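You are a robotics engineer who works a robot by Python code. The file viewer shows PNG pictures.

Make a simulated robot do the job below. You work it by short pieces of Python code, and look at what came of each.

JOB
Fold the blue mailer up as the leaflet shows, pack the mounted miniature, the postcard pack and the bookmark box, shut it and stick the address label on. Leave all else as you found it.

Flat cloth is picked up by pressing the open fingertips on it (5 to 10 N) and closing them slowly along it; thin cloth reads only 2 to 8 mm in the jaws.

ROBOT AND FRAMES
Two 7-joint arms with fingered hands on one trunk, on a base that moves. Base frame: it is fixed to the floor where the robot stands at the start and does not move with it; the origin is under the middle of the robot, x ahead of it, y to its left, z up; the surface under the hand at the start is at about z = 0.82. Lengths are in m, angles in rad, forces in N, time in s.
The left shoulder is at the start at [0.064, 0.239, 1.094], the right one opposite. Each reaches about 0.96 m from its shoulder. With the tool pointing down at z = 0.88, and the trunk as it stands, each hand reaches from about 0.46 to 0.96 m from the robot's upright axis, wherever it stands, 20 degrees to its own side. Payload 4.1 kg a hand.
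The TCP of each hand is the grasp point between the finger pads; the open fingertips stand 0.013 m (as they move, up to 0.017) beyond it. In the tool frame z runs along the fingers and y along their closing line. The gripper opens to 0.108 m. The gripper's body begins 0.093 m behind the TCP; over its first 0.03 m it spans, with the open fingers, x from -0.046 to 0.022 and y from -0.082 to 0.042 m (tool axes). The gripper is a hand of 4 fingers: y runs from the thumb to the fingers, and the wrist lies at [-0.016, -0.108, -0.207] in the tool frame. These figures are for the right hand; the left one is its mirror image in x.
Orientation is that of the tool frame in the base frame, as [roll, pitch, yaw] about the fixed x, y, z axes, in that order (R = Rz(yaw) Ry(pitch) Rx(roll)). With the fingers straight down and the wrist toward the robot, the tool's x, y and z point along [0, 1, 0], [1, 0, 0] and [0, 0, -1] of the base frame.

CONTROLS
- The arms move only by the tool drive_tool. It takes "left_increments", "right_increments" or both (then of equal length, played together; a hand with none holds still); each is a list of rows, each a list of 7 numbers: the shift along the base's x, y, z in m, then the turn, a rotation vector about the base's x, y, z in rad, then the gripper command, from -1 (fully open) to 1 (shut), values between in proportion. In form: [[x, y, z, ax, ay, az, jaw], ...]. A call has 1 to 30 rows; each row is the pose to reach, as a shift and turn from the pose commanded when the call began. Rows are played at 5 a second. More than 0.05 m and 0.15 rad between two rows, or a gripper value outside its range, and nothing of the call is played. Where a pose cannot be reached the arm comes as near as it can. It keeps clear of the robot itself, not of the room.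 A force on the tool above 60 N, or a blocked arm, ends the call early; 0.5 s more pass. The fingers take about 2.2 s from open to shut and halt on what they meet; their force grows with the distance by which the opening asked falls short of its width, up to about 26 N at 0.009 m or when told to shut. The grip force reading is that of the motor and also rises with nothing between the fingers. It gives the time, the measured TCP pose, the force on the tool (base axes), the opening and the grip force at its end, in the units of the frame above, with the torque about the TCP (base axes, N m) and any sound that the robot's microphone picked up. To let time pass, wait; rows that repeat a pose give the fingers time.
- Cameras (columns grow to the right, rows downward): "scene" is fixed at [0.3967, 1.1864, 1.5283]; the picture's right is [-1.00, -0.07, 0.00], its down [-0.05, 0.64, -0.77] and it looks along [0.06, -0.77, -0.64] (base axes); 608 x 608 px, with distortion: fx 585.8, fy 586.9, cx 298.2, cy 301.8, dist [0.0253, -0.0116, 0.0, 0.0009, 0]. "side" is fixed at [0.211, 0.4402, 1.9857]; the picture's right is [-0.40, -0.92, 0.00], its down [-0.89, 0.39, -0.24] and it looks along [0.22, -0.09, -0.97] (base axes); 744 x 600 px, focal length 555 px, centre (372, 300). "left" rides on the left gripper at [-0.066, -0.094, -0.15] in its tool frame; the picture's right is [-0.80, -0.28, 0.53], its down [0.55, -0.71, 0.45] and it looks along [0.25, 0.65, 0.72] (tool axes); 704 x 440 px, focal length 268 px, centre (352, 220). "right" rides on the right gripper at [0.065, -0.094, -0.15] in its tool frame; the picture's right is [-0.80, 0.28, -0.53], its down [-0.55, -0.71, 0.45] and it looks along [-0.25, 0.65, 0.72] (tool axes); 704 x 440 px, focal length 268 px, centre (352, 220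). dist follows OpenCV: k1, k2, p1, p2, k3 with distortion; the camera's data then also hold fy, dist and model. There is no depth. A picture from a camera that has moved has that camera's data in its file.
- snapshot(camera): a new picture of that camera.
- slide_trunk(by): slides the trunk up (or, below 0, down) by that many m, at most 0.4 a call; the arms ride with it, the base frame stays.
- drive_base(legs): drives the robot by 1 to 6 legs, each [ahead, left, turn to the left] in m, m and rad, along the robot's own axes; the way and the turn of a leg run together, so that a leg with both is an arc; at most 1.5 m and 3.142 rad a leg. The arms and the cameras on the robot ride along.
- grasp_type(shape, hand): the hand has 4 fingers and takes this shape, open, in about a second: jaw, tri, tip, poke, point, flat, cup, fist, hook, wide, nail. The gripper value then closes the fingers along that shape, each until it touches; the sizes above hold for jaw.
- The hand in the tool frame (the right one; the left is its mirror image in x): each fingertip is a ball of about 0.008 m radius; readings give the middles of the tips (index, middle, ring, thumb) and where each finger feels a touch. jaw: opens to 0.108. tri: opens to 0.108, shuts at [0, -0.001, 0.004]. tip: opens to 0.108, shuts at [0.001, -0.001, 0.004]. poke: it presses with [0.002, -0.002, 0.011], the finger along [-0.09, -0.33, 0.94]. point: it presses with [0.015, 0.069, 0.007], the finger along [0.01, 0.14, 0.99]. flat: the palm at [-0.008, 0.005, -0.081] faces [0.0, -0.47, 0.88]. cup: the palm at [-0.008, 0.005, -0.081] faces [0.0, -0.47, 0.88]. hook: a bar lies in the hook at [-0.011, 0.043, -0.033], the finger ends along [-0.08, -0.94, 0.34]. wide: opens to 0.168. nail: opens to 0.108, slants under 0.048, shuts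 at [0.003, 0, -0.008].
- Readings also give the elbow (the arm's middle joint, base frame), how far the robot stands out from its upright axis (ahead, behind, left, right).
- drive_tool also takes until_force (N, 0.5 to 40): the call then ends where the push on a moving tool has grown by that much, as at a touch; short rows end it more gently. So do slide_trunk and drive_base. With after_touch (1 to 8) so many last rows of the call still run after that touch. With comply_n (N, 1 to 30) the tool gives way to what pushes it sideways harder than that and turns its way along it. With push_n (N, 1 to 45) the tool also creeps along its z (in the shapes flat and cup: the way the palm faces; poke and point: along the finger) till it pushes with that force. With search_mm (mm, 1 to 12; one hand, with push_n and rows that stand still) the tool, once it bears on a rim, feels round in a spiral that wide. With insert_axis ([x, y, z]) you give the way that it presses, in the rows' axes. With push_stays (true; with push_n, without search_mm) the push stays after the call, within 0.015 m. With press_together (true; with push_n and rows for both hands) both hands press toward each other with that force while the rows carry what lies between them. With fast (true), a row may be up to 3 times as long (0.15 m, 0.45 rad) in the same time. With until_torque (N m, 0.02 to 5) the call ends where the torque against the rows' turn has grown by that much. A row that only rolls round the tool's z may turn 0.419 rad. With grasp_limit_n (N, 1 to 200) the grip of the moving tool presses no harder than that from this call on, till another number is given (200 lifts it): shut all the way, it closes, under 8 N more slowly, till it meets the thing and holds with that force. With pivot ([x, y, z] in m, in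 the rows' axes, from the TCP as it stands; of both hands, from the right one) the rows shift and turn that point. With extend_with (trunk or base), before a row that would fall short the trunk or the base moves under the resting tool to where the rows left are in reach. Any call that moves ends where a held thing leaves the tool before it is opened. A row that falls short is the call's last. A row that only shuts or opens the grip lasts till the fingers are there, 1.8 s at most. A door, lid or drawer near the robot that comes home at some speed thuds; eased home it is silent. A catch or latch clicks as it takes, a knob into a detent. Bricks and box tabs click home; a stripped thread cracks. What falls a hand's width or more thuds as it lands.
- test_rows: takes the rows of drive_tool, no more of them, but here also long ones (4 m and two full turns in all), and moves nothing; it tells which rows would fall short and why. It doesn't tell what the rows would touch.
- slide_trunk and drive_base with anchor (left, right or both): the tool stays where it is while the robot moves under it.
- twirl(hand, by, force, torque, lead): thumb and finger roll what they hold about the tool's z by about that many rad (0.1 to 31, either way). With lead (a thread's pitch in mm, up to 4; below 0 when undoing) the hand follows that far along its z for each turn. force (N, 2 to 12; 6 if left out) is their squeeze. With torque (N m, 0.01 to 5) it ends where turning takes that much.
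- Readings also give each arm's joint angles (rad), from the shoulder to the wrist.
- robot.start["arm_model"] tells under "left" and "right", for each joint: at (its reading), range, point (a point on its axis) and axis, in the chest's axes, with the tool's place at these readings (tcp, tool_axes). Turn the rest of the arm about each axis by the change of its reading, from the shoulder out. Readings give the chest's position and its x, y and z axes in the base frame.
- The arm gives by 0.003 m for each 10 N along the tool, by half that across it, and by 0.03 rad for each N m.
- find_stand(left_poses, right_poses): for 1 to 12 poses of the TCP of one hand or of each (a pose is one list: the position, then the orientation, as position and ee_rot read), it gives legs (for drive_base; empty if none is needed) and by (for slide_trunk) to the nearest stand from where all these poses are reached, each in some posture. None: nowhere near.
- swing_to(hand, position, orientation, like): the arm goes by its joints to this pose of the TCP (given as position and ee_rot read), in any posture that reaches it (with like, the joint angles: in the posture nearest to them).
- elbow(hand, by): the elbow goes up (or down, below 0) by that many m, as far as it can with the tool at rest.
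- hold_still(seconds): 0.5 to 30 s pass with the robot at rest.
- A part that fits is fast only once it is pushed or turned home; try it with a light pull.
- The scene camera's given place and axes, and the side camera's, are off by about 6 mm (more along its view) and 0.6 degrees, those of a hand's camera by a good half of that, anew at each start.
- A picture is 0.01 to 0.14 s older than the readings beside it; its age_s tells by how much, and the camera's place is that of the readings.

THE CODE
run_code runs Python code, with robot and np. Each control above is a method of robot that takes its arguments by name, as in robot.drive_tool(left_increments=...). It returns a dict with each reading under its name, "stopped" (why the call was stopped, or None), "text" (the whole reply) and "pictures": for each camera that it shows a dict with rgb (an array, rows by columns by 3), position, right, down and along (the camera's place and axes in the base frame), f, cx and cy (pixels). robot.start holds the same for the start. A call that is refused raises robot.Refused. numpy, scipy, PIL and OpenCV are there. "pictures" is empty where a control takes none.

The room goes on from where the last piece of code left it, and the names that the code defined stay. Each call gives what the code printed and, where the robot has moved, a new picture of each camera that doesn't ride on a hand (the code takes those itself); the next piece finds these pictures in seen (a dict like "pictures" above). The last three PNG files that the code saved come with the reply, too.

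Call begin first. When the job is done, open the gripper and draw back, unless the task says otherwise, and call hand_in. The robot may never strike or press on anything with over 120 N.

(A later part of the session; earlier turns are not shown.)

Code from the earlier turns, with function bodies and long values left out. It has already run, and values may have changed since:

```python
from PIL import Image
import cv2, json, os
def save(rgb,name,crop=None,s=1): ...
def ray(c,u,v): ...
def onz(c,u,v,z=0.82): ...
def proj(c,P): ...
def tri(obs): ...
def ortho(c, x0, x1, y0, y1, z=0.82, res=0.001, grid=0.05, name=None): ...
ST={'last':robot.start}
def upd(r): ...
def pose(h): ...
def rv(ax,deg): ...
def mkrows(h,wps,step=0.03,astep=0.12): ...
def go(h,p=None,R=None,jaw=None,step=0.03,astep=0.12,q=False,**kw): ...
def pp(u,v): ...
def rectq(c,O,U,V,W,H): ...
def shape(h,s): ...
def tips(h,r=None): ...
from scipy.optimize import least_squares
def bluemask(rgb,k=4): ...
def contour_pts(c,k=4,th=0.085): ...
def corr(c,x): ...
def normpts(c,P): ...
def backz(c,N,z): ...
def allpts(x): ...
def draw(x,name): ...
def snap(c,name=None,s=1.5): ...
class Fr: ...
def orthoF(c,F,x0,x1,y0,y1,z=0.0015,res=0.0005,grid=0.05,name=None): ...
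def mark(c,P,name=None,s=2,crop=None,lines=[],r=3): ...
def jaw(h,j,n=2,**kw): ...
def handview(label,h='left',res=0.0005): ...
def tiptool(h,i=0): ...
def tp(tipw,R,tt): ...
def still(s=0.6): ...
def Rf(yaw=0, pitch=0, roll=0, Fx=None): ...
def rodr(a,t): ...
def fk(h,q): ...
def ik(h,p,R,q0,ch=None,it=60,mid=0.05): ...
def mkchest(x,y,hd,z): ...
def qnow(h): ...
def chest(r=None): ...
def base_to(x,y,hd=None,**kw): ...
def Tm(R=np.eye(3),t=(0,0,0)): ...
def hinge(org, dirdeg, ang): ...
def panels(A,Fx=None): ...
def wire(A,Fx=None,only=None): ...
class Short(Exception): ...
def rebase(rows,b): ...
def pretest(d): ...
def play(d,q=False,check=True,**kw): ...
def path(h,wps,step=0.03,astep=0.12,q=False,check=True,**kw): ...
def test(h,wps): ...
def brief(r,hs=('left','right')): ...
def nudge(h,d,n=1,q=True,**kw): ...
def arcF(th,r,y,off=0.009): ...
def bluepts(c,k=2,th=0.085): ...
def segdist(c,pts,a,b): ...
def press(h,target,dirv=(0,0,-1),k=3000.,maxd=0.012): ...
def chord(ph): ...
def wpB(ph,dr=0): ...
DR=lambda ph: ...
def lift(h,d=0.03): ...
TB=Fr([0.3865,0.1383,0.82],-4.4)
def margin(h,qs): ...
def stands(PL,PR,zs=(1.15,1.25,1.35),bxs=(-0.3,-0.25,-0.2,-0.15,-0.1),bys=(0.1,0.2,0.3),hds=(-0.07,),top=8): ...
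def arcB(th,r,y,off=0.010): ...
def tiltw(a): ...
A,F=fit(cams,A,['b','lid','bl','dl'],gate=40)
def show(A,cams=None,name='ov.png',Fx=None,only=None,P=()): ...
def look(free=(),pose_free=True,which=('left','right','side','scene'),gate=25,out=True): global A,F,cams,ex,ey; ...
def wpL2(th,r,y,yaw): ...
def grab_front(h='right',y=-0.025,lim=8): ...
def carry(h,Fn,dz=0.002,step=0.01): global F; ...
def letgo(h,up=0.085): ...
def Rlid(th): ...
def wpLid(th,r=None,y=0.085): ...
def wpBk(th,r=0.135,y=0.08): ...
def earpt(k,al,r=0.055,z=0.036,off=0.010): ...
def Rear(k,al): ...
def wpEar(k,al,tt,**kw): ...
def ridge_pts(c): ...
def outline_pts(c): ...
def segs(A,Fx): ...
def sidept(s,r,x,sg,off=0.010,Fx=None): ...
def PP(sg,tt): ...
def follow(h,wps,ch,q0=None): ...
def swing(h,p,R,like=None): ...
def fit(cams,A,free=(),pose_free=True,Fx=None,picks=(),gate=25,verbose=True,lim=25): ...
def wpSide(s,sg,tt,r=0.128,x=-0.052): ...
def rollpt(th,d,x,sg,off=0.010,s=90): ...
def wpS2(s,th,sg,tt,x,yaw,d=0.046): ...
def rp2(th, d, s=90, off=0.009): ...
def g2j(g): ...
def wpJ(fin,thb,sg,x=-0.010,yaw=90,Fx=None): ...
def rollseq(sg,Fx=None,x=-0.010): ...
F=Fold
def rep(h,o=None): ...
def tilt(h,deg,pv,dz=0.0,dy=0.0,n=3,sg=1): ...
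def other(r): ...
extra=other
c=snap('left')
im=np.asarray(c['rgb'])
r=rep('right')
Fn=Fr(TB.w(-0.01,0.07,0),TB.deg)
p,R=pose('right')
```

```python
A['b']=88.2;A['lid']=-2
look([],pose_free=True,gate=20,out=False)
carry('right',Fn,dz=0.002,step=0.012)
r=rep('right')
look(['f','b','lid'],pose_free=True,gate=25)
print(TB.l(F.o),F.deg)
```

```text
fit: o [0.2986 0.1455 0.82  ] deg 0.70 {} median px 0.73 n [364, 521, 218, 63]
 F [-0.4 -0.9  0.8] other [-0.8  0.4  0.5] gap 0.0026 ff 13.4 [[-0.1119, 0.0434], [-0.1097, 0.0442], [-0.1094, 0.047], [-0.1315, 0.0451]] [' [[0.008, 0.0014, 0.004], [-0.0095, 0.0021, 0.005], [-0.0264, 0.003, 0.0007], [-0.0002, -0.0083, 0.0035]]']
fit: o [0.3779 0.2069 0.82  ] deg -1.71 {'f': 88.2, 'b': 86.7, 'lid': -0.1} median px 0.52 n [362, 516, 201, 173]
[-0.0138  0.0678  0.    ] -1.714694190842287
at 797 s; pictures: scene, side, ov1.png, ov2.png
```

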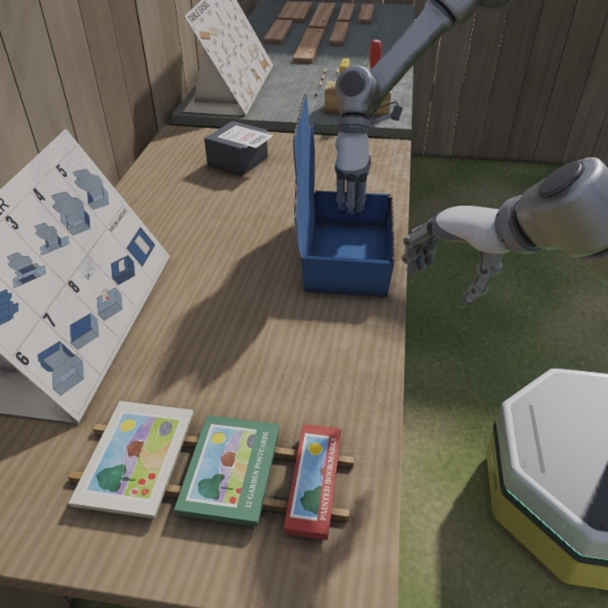

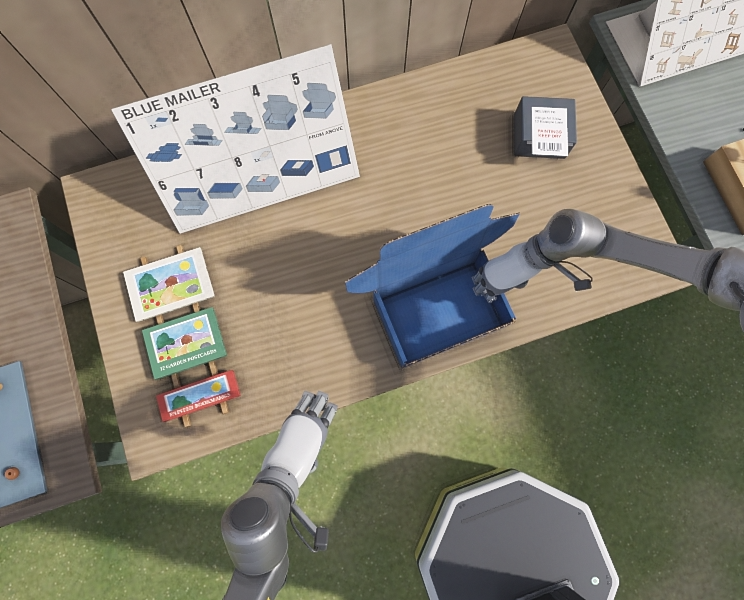

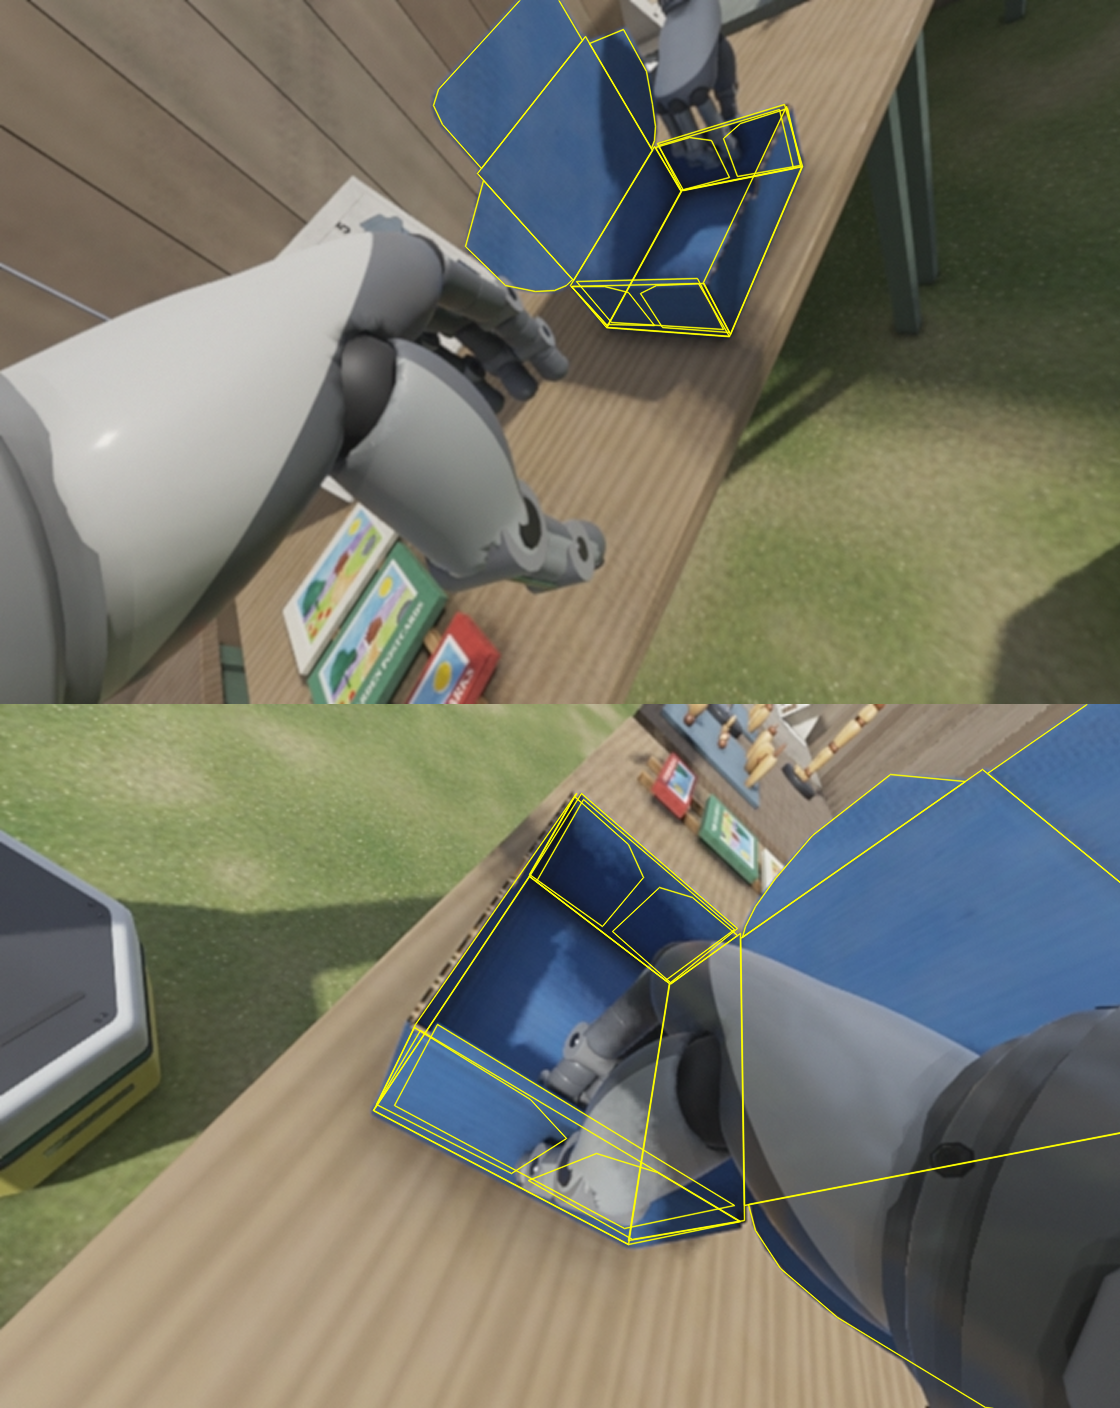

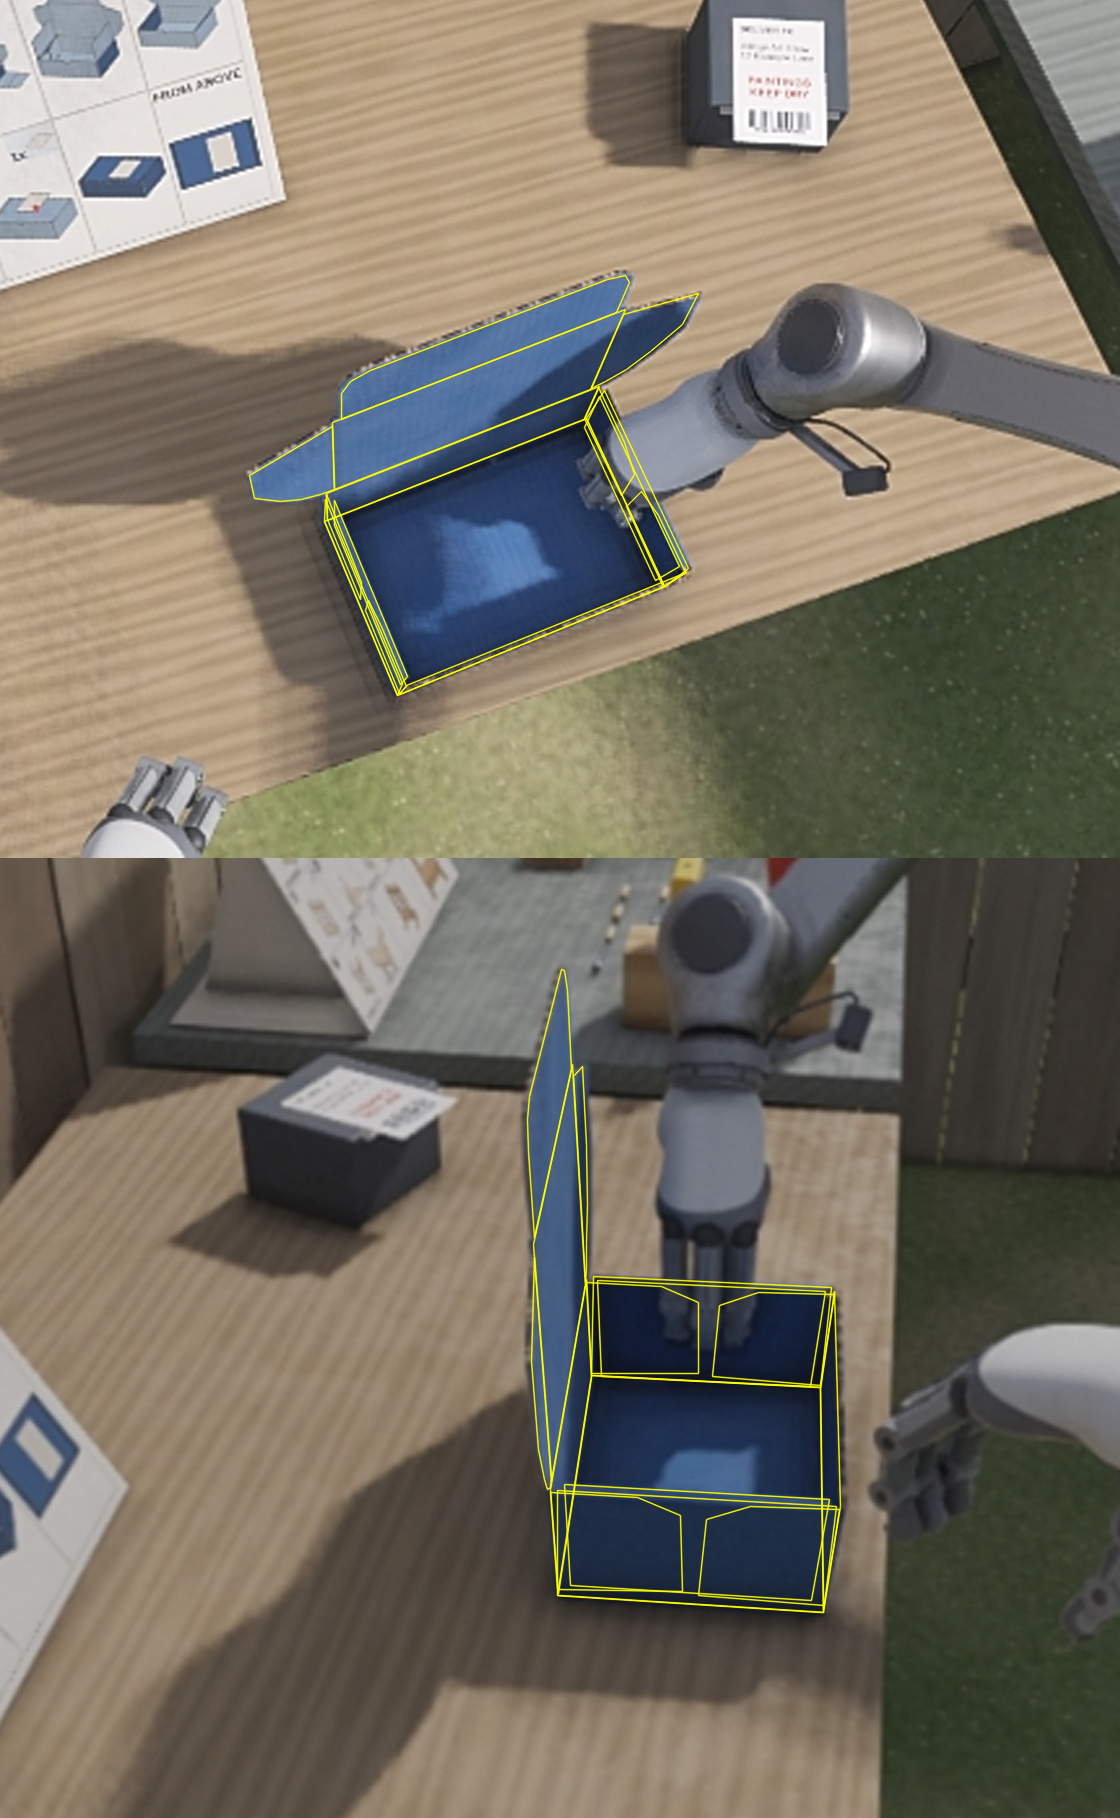

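```python
letgo('right',0.09)
path('right',[(F.w(-0.06,-0.2,0.22),Rf(50,0)),(F.w(-0.17,-0.25,0.22),Rf(25,10))],q=True)
PL=[(TB.w(0.24,0.60,0.03),Rf(0,0,0,TB)),(TB.w(0.24,0.60,0.16),Rf(0,0,0,TB)),(TB.w(-0.01,0.60,0.03),Rf(0,0,0,TB)),(F.w(0,0,0.16),Rf(0,0)),(F.w(0,0,0.02),Rf(0,0))]
stands(PL,[],zs=(1.15,1.25,1.35),bxs=(-0.3,-0.24,-0.18,-0.12),bys=(0.2,0.3,0.4,0.5),hds=(-0.079,))
print(ST['last']['stands out'])
```

```text
err 0.000 margin 0.36 z 1.15 x -0.24 y 0.50 hd -0.08 elbow z 1.02
err 0.000 margin 0.32 z 1.15 x -0.24 y 0.40 hd -0.08 elbow z 1.06
err 0.000 margin 0.32 z 1.15 x -0.18 y 0.30 hd -0.08 elbow z 1.06
err 0.000 margin 0.32 z 1.15 x -0.18 y 0.40 hd -0.08 elbow z 1.05
err 0.000 margin 0.29 z 1.35 x -0.18 y 0.40 hd -0.08 elbow z 1.07
err 0.000 margin 0.28 z 1.15 x -0.18 y 0.50 hd -0.08 elbow z 1.03
err 0.000 margin 0.27 z 1.25 x -0.18 y 0.50 hd -0.08 elbow z 1.06
err 0.000 margin 0.23 z 1.15 x -0.12 y 0.30 hd -0.08 elbow z 1.06
[0.621, 0.289, 0.669, 0.614]
at 808 s; pictures: scene, side
```

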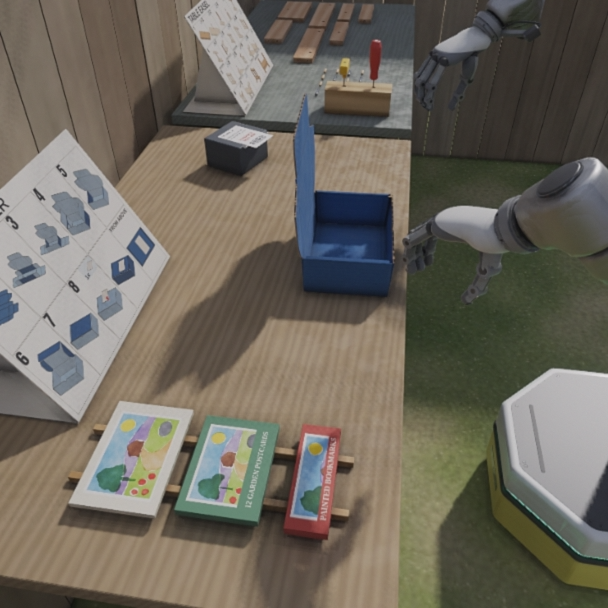

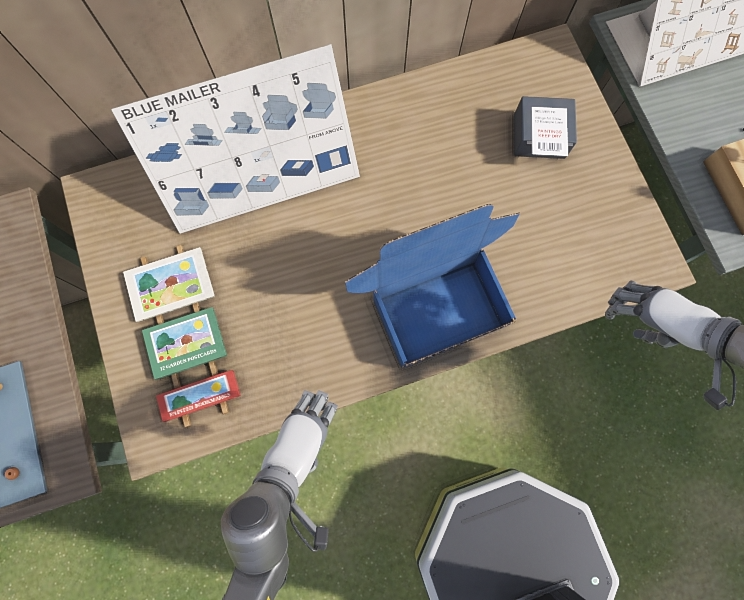

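```python
base_to(-0.21,0.38,anchor='right')
r=still(); brief(r)
V={}
w=(TB.w(0.10,0.66,0.16),Rf(-10,-5,0,TB)); print(test('left',[w]))
path('left',[w],q=True); V['a']=snap('left','a.png',s=1.6)
```

```text
base [-0.2075, 0.3752, -0.078] None
t=812.8 stopped=None
 left pF=[-0.024   0.4835  0.2006] F=[0.2, 0.2, 0.8] T=[0.0, -0.03, 0.01] gap=0.0642 ff=0.0 q=[ 1.8   1.67 -2.43  2.12  0.27  0.03  1.23]
 right pF=[-0.1683 -0.2505  0.2203] F=[0.0, 0.4, 0.4] T=[-0.02, 0.01, 0.0] gap=0.0391 ff=0.0 q=[ 1.81  2.1  -2.4   2.51  0.66 -0.31  0.76]
every row is in reach
True
at 815 s; pictures: scene, side, a.png
```

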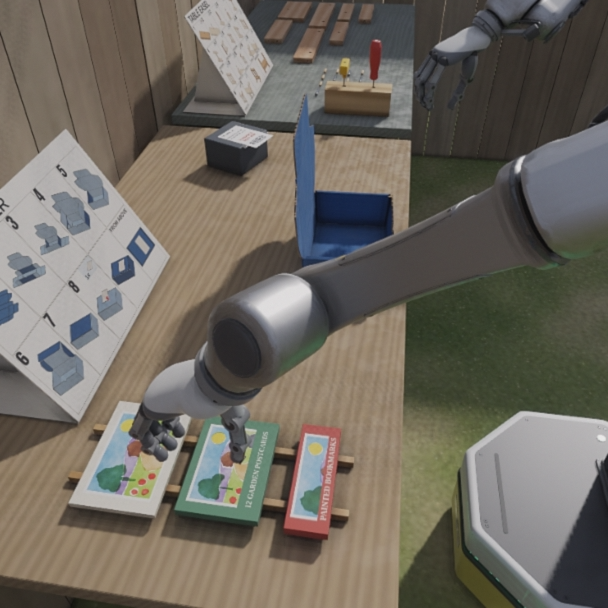

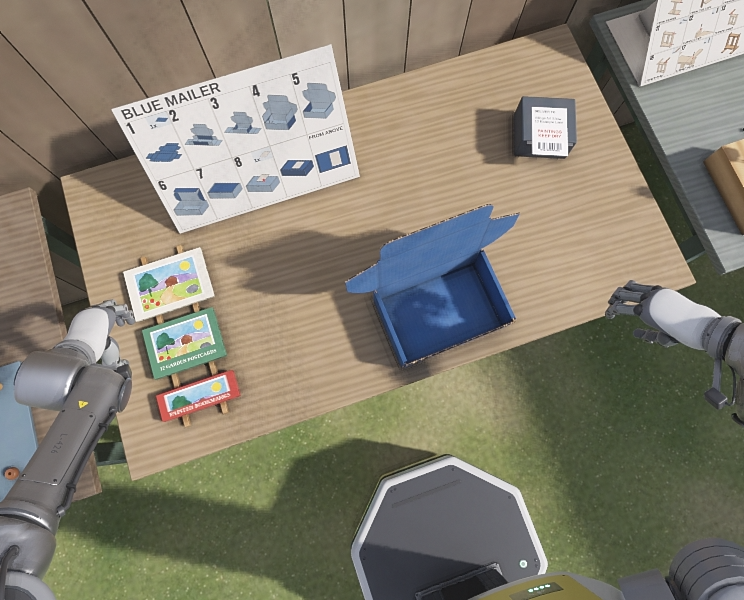

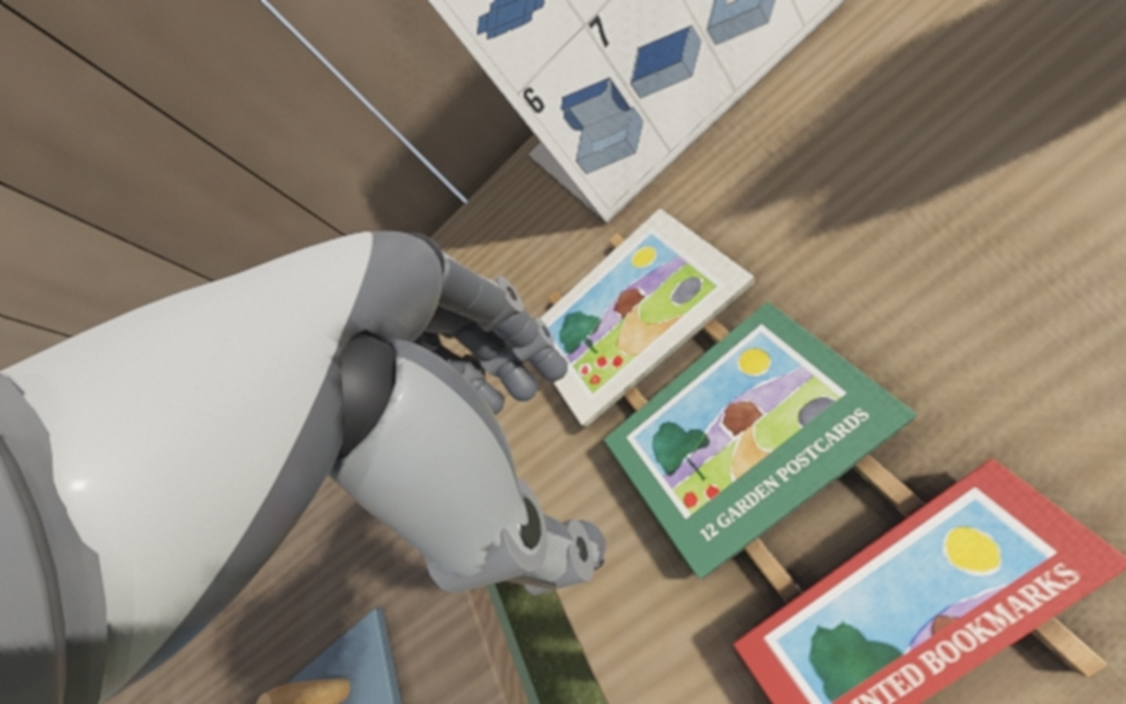

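```python
V['side']=snap('side')
w=(TB.w(0.06,0.50,0.10),Rf(50,15,0,TB)); w0=(TB.w(0.08,0.55,0.16),Rf(25,5,0,TB))
if test('left',[w0,w]):
    path('left',[w0,w],q=True); V['b']=snap('left','b.png',s=1.6)
w1=(TB.w(-0.05,0.50,0.14),Rf(20,15,0,TB)); w2=(TB.w(-0.10,0.52,0.07),Rf(15,30,0,TB))
if test('left',[w1,w2]):
    path('left',[w1,w2],q=True); V['c']=snap('left','c.png',s=1.6)
V['scene']=snap('scene'); V['side']=snap('side')
```

```text
every row is in reach
every row is in reach
at 820 s; pictures: scene, side, b.png, c.png
```

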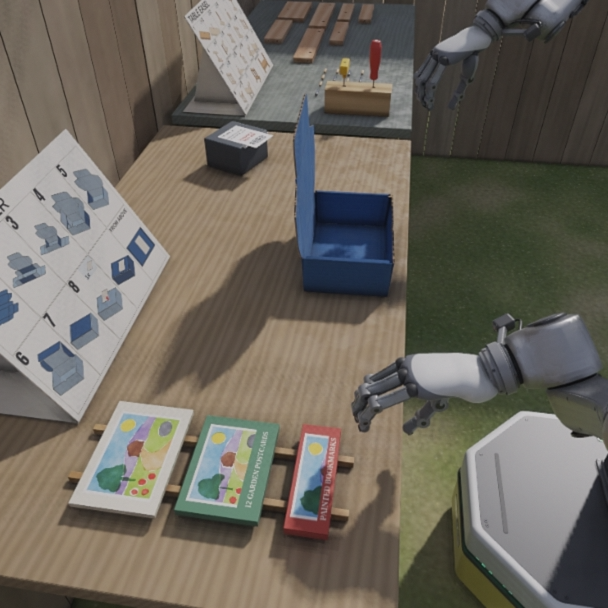

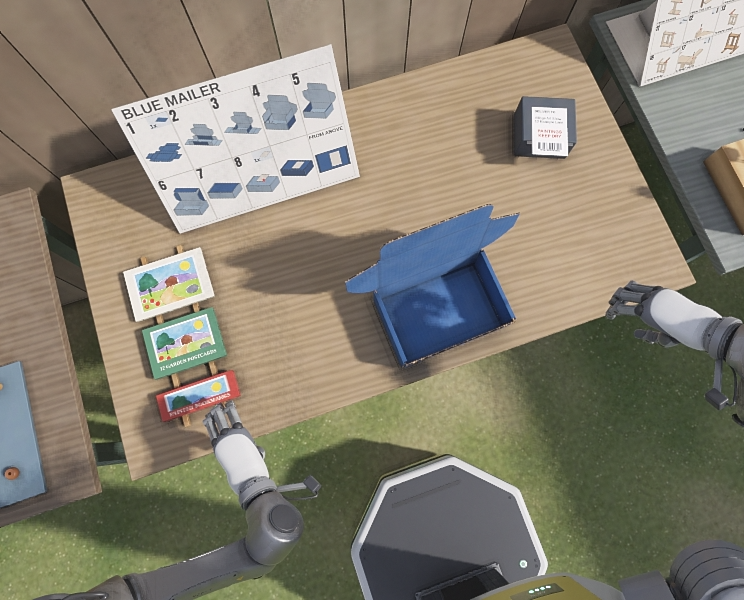

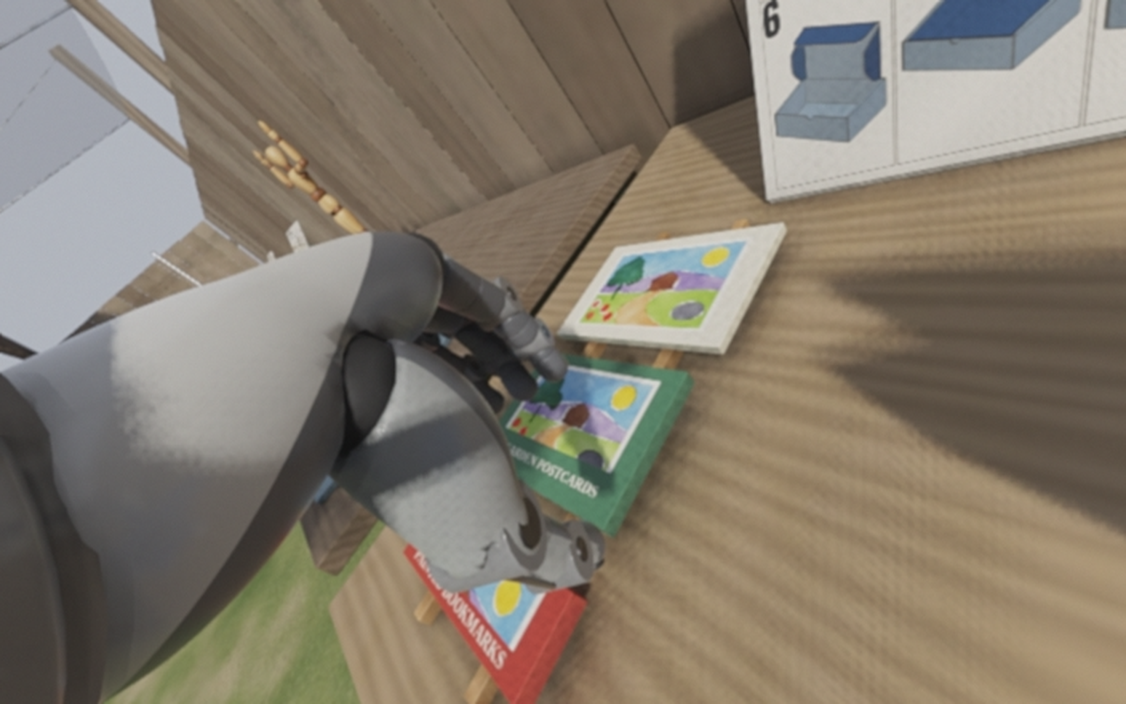

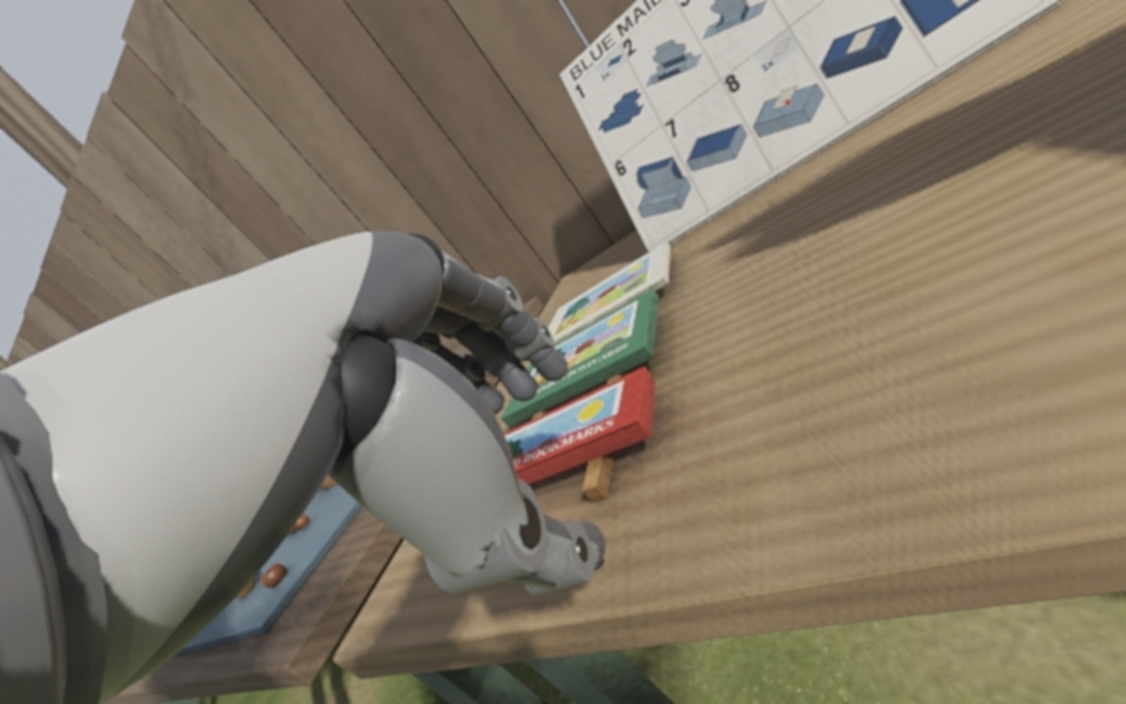

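```python
def cub(v):
    cx,cy,yw,W,L,z0,z1=v; Rr=rv('z',yw)
    return TB.w(np.array([Rr.apply([sx*W/2,sy*L/2,0])+[cx,cy,z] for z in (z1,z0) for sx,sy in ((1,-1),(-1,-1),(-1,1),(1,1))]))
# corner order: far-right, near-right, near-left, far-left (top 0-3, bottom 4-7)
PK={'min':[('a',0,(661,210)),('a',1,(752,276)),('a',2,(584,420)),('b',0,(784,223)),('b',1,(722,346)),('b',2,(558,332)),('b',3,(616,248)),('b',5,(724,355)),('b',4,(787,234))],
    'post':[('a',0,(767,305)),('a',1,(916,413)),('a',2,(701,577)),('a',3,(605,439)),('b',0,(690,372)),('b',1,(617,513)),('b',5,(613,537)),('b',4,(692,388))],
    'book':[('a',0,(992,459)),('a',3,(735,647)),('a',1,(1130,561)),('b',2,(404,549)),('c',0,(648,367)),('c',1,(638,421)),('c',5,(648,437))]}
SC={'min':[(0,(118,402)),(1,(193,408)),(2,(152,510)),(3,(72,505))],'post':[(0,(207,417)),(1,(279,425)),(2,(257,515)),(3,(177,508))],'book':[(0,(304,425)),(1,(341,427)),(2,(323,531)),(3,(286,528))]}
IT={'min':[0.24,0.6,0,0.11,0.165,0.012,0.022],'post':[0.105,0.6,0,0.105,0.15,0.012,0.03],'book':[-0.01,0.6,0,0.055,0.16,0.012,0.03]}
def edgefit(v,views,n=14,rad=2.5):
    E=[(0,1),(1,2),(2,3),(3,0),(4,5),(5,6),(6,7),(7,4)]
    from scipy.spatial import ConvexHull
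    from scipy.ndimage import map_coordinates
    for it in range(3):
        obs=[]
        for k in views:
            c=V[k]; uv=proj(c,cub(v)); hv=list(ConvexHull(uv).vertices); im=np.asarray(c['rgb']).astype(float)
            for i,j in zip(hv,hv[1:]+hv[:1]):
                if (i,j) not in E and (j,i) not in E: continue
                P=cub(v)
                for t in np.linspace(0.08,0.92,n):
                    q=proj(c,np.array([P[i]+(P[j]-P[i])*t,P[i]+(P[j]-P[i])*(t+0.01)])); d=q[1]-q[0]; d/=np.linalg.norm(d); nn=np.array([-d[1],d[0]])
                    s=np.arange(-rad-1,rad+1.01,0.25); pts=q[0]+s[:,None]*nn
                    if pts.min()<1 or pts[:,0].max()>im.shape[1]-2 or pts[:,1].max()>im.shape[0]-2: continue
                    pr=np.stack([sum(map_coordinates(im[...,ch],[(pts+e*d)[:,1]-0.0,(pts+e*d)[:,0]-0.0],order=1) for e in (-1,0,1))/3 for ch in range(3)],1)
                    g=np.linalg.norm(pr[8:]-pr[:-8],axis=1); m=g.argmax()
                    if g[m]>22 and 0<m<len(g)-1: obs.append((k,i,j,t,q[0]+s[m+4]*nn,nn))
        def res(w):
            P=cub(w); return np.array([np.dot(proj(V[k],P[i]+(P[j]-P[i])*t)[0]-o,nn) for k,i,j,t,o,nn in obs])
        s=least_squares(res,v,loss='cauchy',f_scale=0.5,x_scale=[.001,.001,1,.001,.001,.001,.001]); v=s.x
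    return v,np.median(np.abs(s.fun)),len(obs)
for k in IT:
    def res(v):
        P=cub(v); return np.concatenate([proj(V[c],P[i])[0]-(np.array(px)+0.5)/1.6+0.5 for c,i,px in PK[k]]+[proj(V['scene'],P[i])[0]-np.array(px) for i,px in SC[k]])
    s=least_squares(res,IT[k],loss='soft_l1'); print(k,np.round(s.x,4),np.abs(s.fun).mean())
    v,e,n=edgefit(s.x,['a','b','c','scene','side']); IT[k]=v; print('   ',np.round(v,4),e,n)
def drawcubs(c,vs,s=3,box=None):
    im=cv2.resize(np.asarray(c['rgb']).astype(np.uint8),None,fx=s,fy=s,interpolation=cv2.INTER_CUBIC); U=[]
    for P in vs:
        uv=(proj(c,P)+0.5)*s-0.5; U.append(uv)
        for i,j in [(0,1),(1,2),(2,3),(3,0),(4,5),(5,6),(6,7),(7,4),(0,4),(1,5),(2,6),(3,7)]: cv2.line(im,tuple(np.round(uv[i]).astype(int)),tuple(np.round(uv[j]).astype(int)),(255,0,255),1,cv2.LINE_AA)
    U=np.concatenate(U); x0,y0=np.maximum(U.min(0)-40,0).astype(int); x1,y1=(U.max(0)+40).astype(int)
    return im[y0:y1,x0:x1]
for k in ('a','b','scene'): Image.fromarray(drawcubs(V[k],[cub(v) for v in IT.values()],3 if k!='scene' else 4)).save('f'+k+'.png')
```

```text
min [0.2363 0.5935 0.1429 0.1116 0.167  0.0096 0.0183] 1.0497171112554906
    [ 0.2354  0.5957 -0.1536  0.1136  0.1704  0.0106  0.0185] 0.2598002356184487 238
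post [0.1002 0.5955 0.4357 0.1048 0.1478 0.0094 0.0233] 2.276363025604654
    [ 0.1008  0.5967 -0.1073  0.1049  0.1504  0.0091  0.0252] 0.25638817500892663 214
book [-0.0133  0.5962 -0.987   0.0517  0.1586  0.011   0.0238] 1.4500855592761221
    [-0.0127  0.5971 -0.3044  0.0517  0.1605  0.0101  0.0232] 0.2708451366822867 184
at 820 s; pictures: fa.png, fb.png, fscene.png
```

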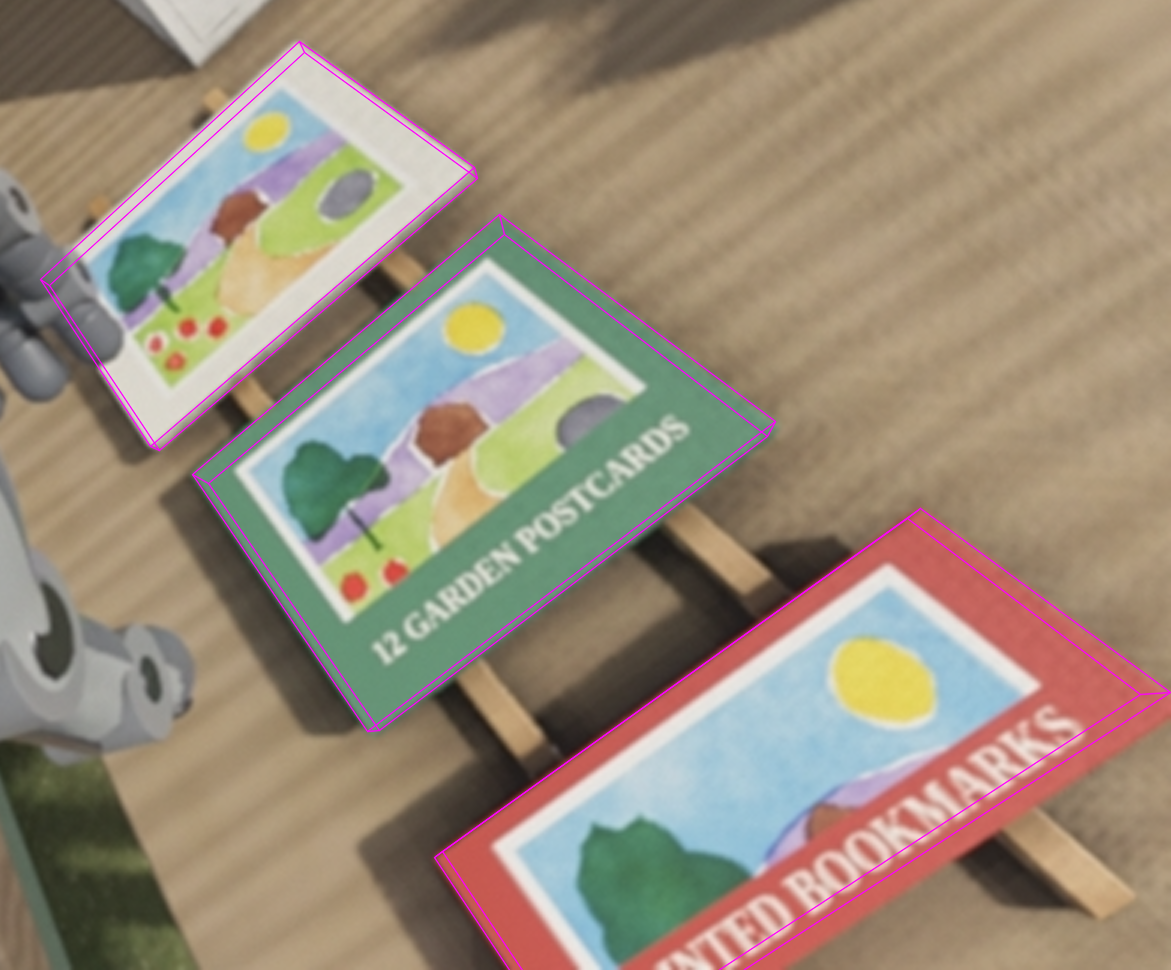

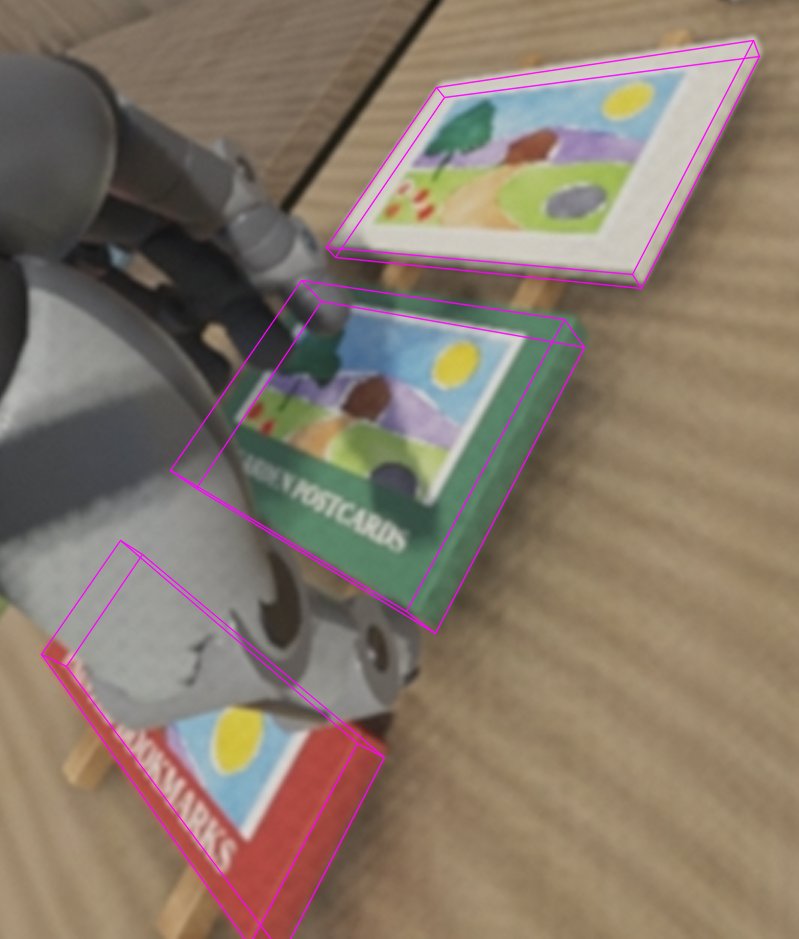

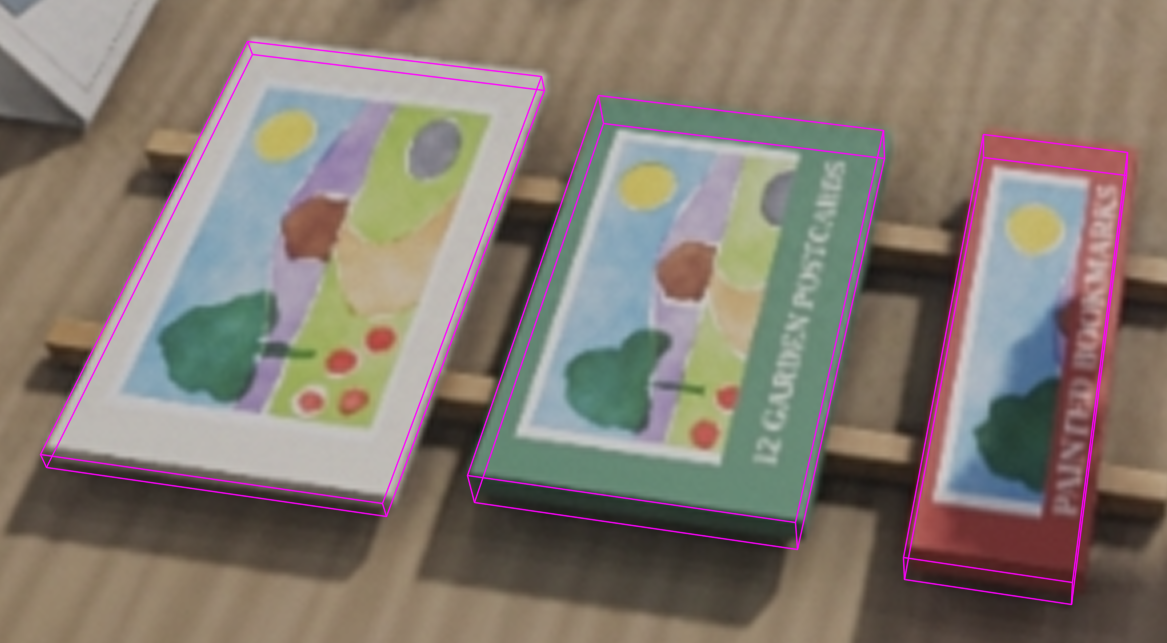

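```python
path('left',[(TB.w(-0.04,0.55,0.15),Rf(10,15,0,TB)),(TB.w(0.12,0.59,0.13),Rf(0,0,0,TB))],q=True)
shape('left','wide'); still(0.8)
def tt_all(h): return np.array([tiptool(h,i) for i in range(4)])
for j in (-1.0,-0.6,-0.5,-0.4,-0.3,-0.2,-0.45):
    jaw('left',j,3); r=still(0.5); print(j,'gap %.4f'%r['left_finger_gap'],np.round(tt_all('left'),4).tolist())
c=snap('scene')
def orthoP(c,o,u,v,u0,u1,v0,v1,res=0.0002,grid=0.01,name=None):
    us=np.arange(u0,u1,res); vs=np.arange(v1,v0,-res); Vv,Uu=np.meshgrid(vs,us,indexing='ij')
    P=o+Uu.ravel()[:,None]*u+Vv.ravel()[:,None]*v; uv=proj(c,P).astype(np.float32)
    im=cv2.remap(np.asarray(c['rgb']).astype(np.uint8),uv[:,0].reshape(Uu.shape),uv[:,1].reshape(Uu.shape),cv2.INTER_CUBIC)
    if grid:
        for a in np.arange(np.ceil(u0/grid)*grid,u1,grid):
            cc=int(round((a-u0)/res)); cv2.putText(im,'%d'%round(a*1000),(cc-10,12),0,0.35,(255,255,0),1)
            for b in np.arange(np.ceil(v0/grid)*grid,v1,grid): cv2.drawMarker(im,(cc,int(round((v1-b)/res))),(255,255,0),cv2.MARKER_CROSS,3,1)
        for b in np.arange(np.ceil(v0/grid)*grid,v1,grid): cv2.putText(im,'%d'%round(b*1000),(2,int(round((v1-b)/res))+4),0,0.35,(255,255,0),1)
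    if name: Image.fromarray(im).save(name)
    return im
p,R=pose('left'); orthoP(c,p+R.apply([0.01,0,0]),R.apply([0,1,0]),R.apply([0,0,-1]),-0.11,0.11,-0.03,0.13,name='prof.png')
```

```text
left wide tips [[-0.0093, 0.0907, -0.0193], [0.0093, 0.0885, -0.0172], [0.0274, 0.0875, -0.0182], [0.009, -0.0766, -0.0047]] gap 0.1505
-1.0 gap 0.1678 [[-0.0093, 0.0907, -0.0193], [0.009, 0.092, -0.0191], [0.0281, 0.0918, -0.0223], [0.0101, -0.0901, -0.0152]]
-0.6 gap 0.1337 [[-0.0088, 0.0751, -0.0043], [0.0101, 0.0751, -0.0038], [0.0283, 0.0765, -0.0081], [0.0085, -0.0738, -0.005]]
-0.5 gap 0.1250 [[-0.0089, 0.0714, -0.0011], [0.0103, 0.0704, -0.0013], [0.027, 0.0705, -0.0044], [0.0081, -0.0692, -0.0026]]
-0.4 gap 0.1155 [[-0.0093, 0.0663, 0.001], [0.01, 0.0668, 0.0018], [0.0269, 0.0674, -0.0027], [0.0085, -0.0659, -0.0002]]
-0.3 gap 0.1096 [[-0.0086, 0.0618, 0.0036], [0.0099, 0.062, 0.0038], [0.0267, 0.063, 0.0001], [0.0078, -0.0621, 0.002]]
-0.2 gap 0.1035 [[-0.0087, 0.0579, 0.0047], [0.0095, 0.0593, 0.0039], [0.0271, 0.0589, 0.0018], [0.0068, -0.0583, 0.0033]]
-0.45 gap 0.1184 [[-0.0079, 0.0642, 0.0028], [0.0109, 0.0676, 0.0], [0.0268, 0.069, -0.0039], [0.0081, -0.068, -0.0019]]
at 837 s; pictures: scene, side, prof.png
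```

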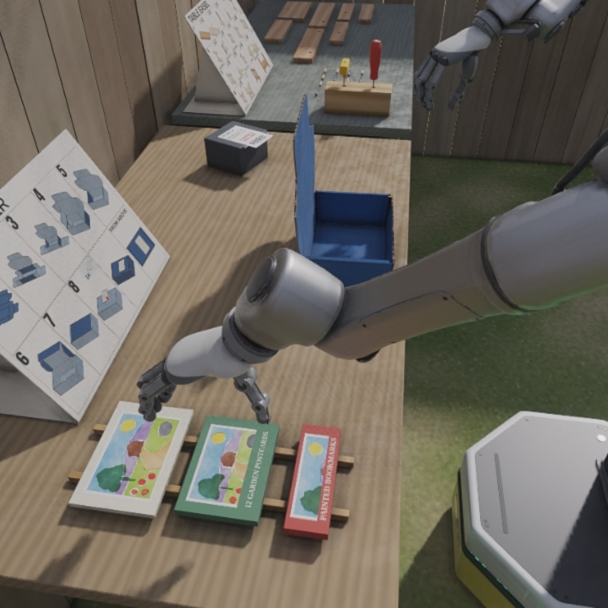

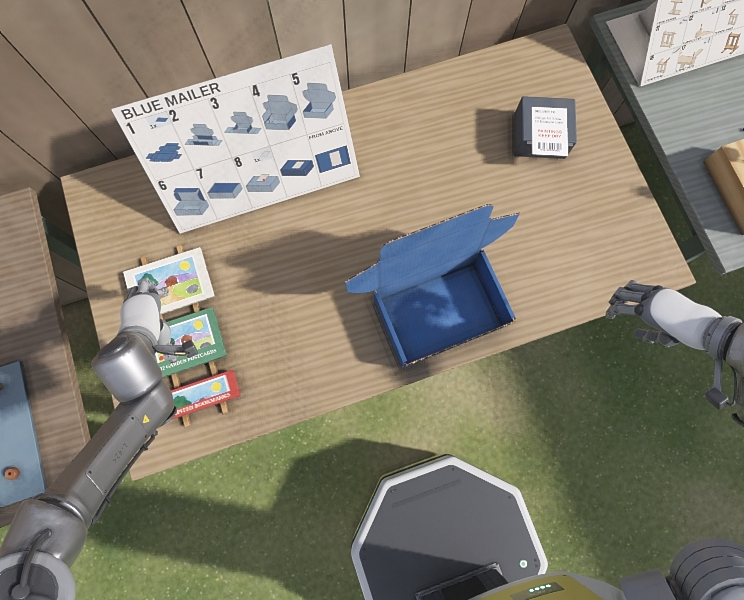

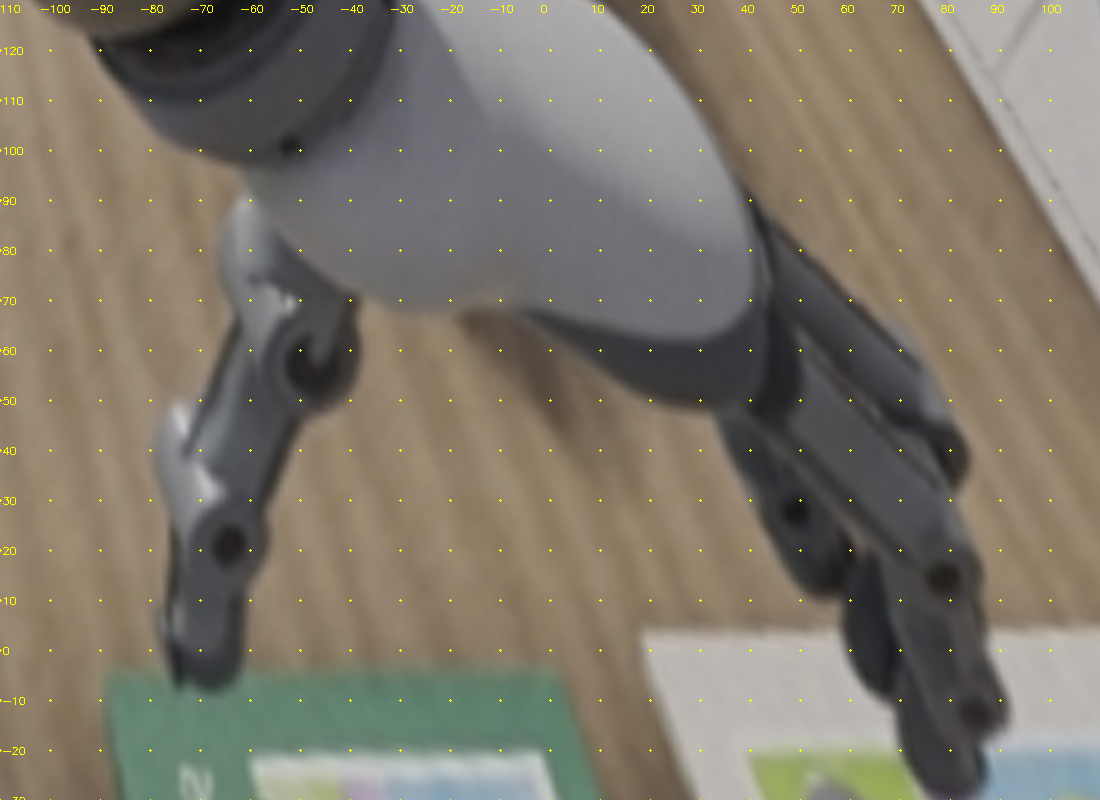

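```python
jaw('left',-0.7,2); jaw('left',-0.52,3); still()
Rg=Rf(0,0,-3,TB)
path('left',[(TB.w(0.2365,0.588,0.10),Rg),(TB.w(0.2365,0.588,0.042),Rg)],step=0.02,q=True); still()
print([np.round(TB.l(t),4) for t in tips('left')])
c=snap('left'); c2=snap('scene')
Image.fromarray(drawcubs(c,[cub(IT['min']),cub(IT['post'])],2)).save('fa.png')
save(np.asarray(c2['rgb'])[340:540,50:300],'crop.png',s=4)
```

```text
[array([0.3093, 0.5779, 0.045 ]), array([0.3096, 0.5969, 0.0439]), array([0.3103, 0.6142, 0.0473]), array([0.1662, 0.5964, 0.0459])]
at 843 s; pictures: scene, side, fa.png, crop.png
```

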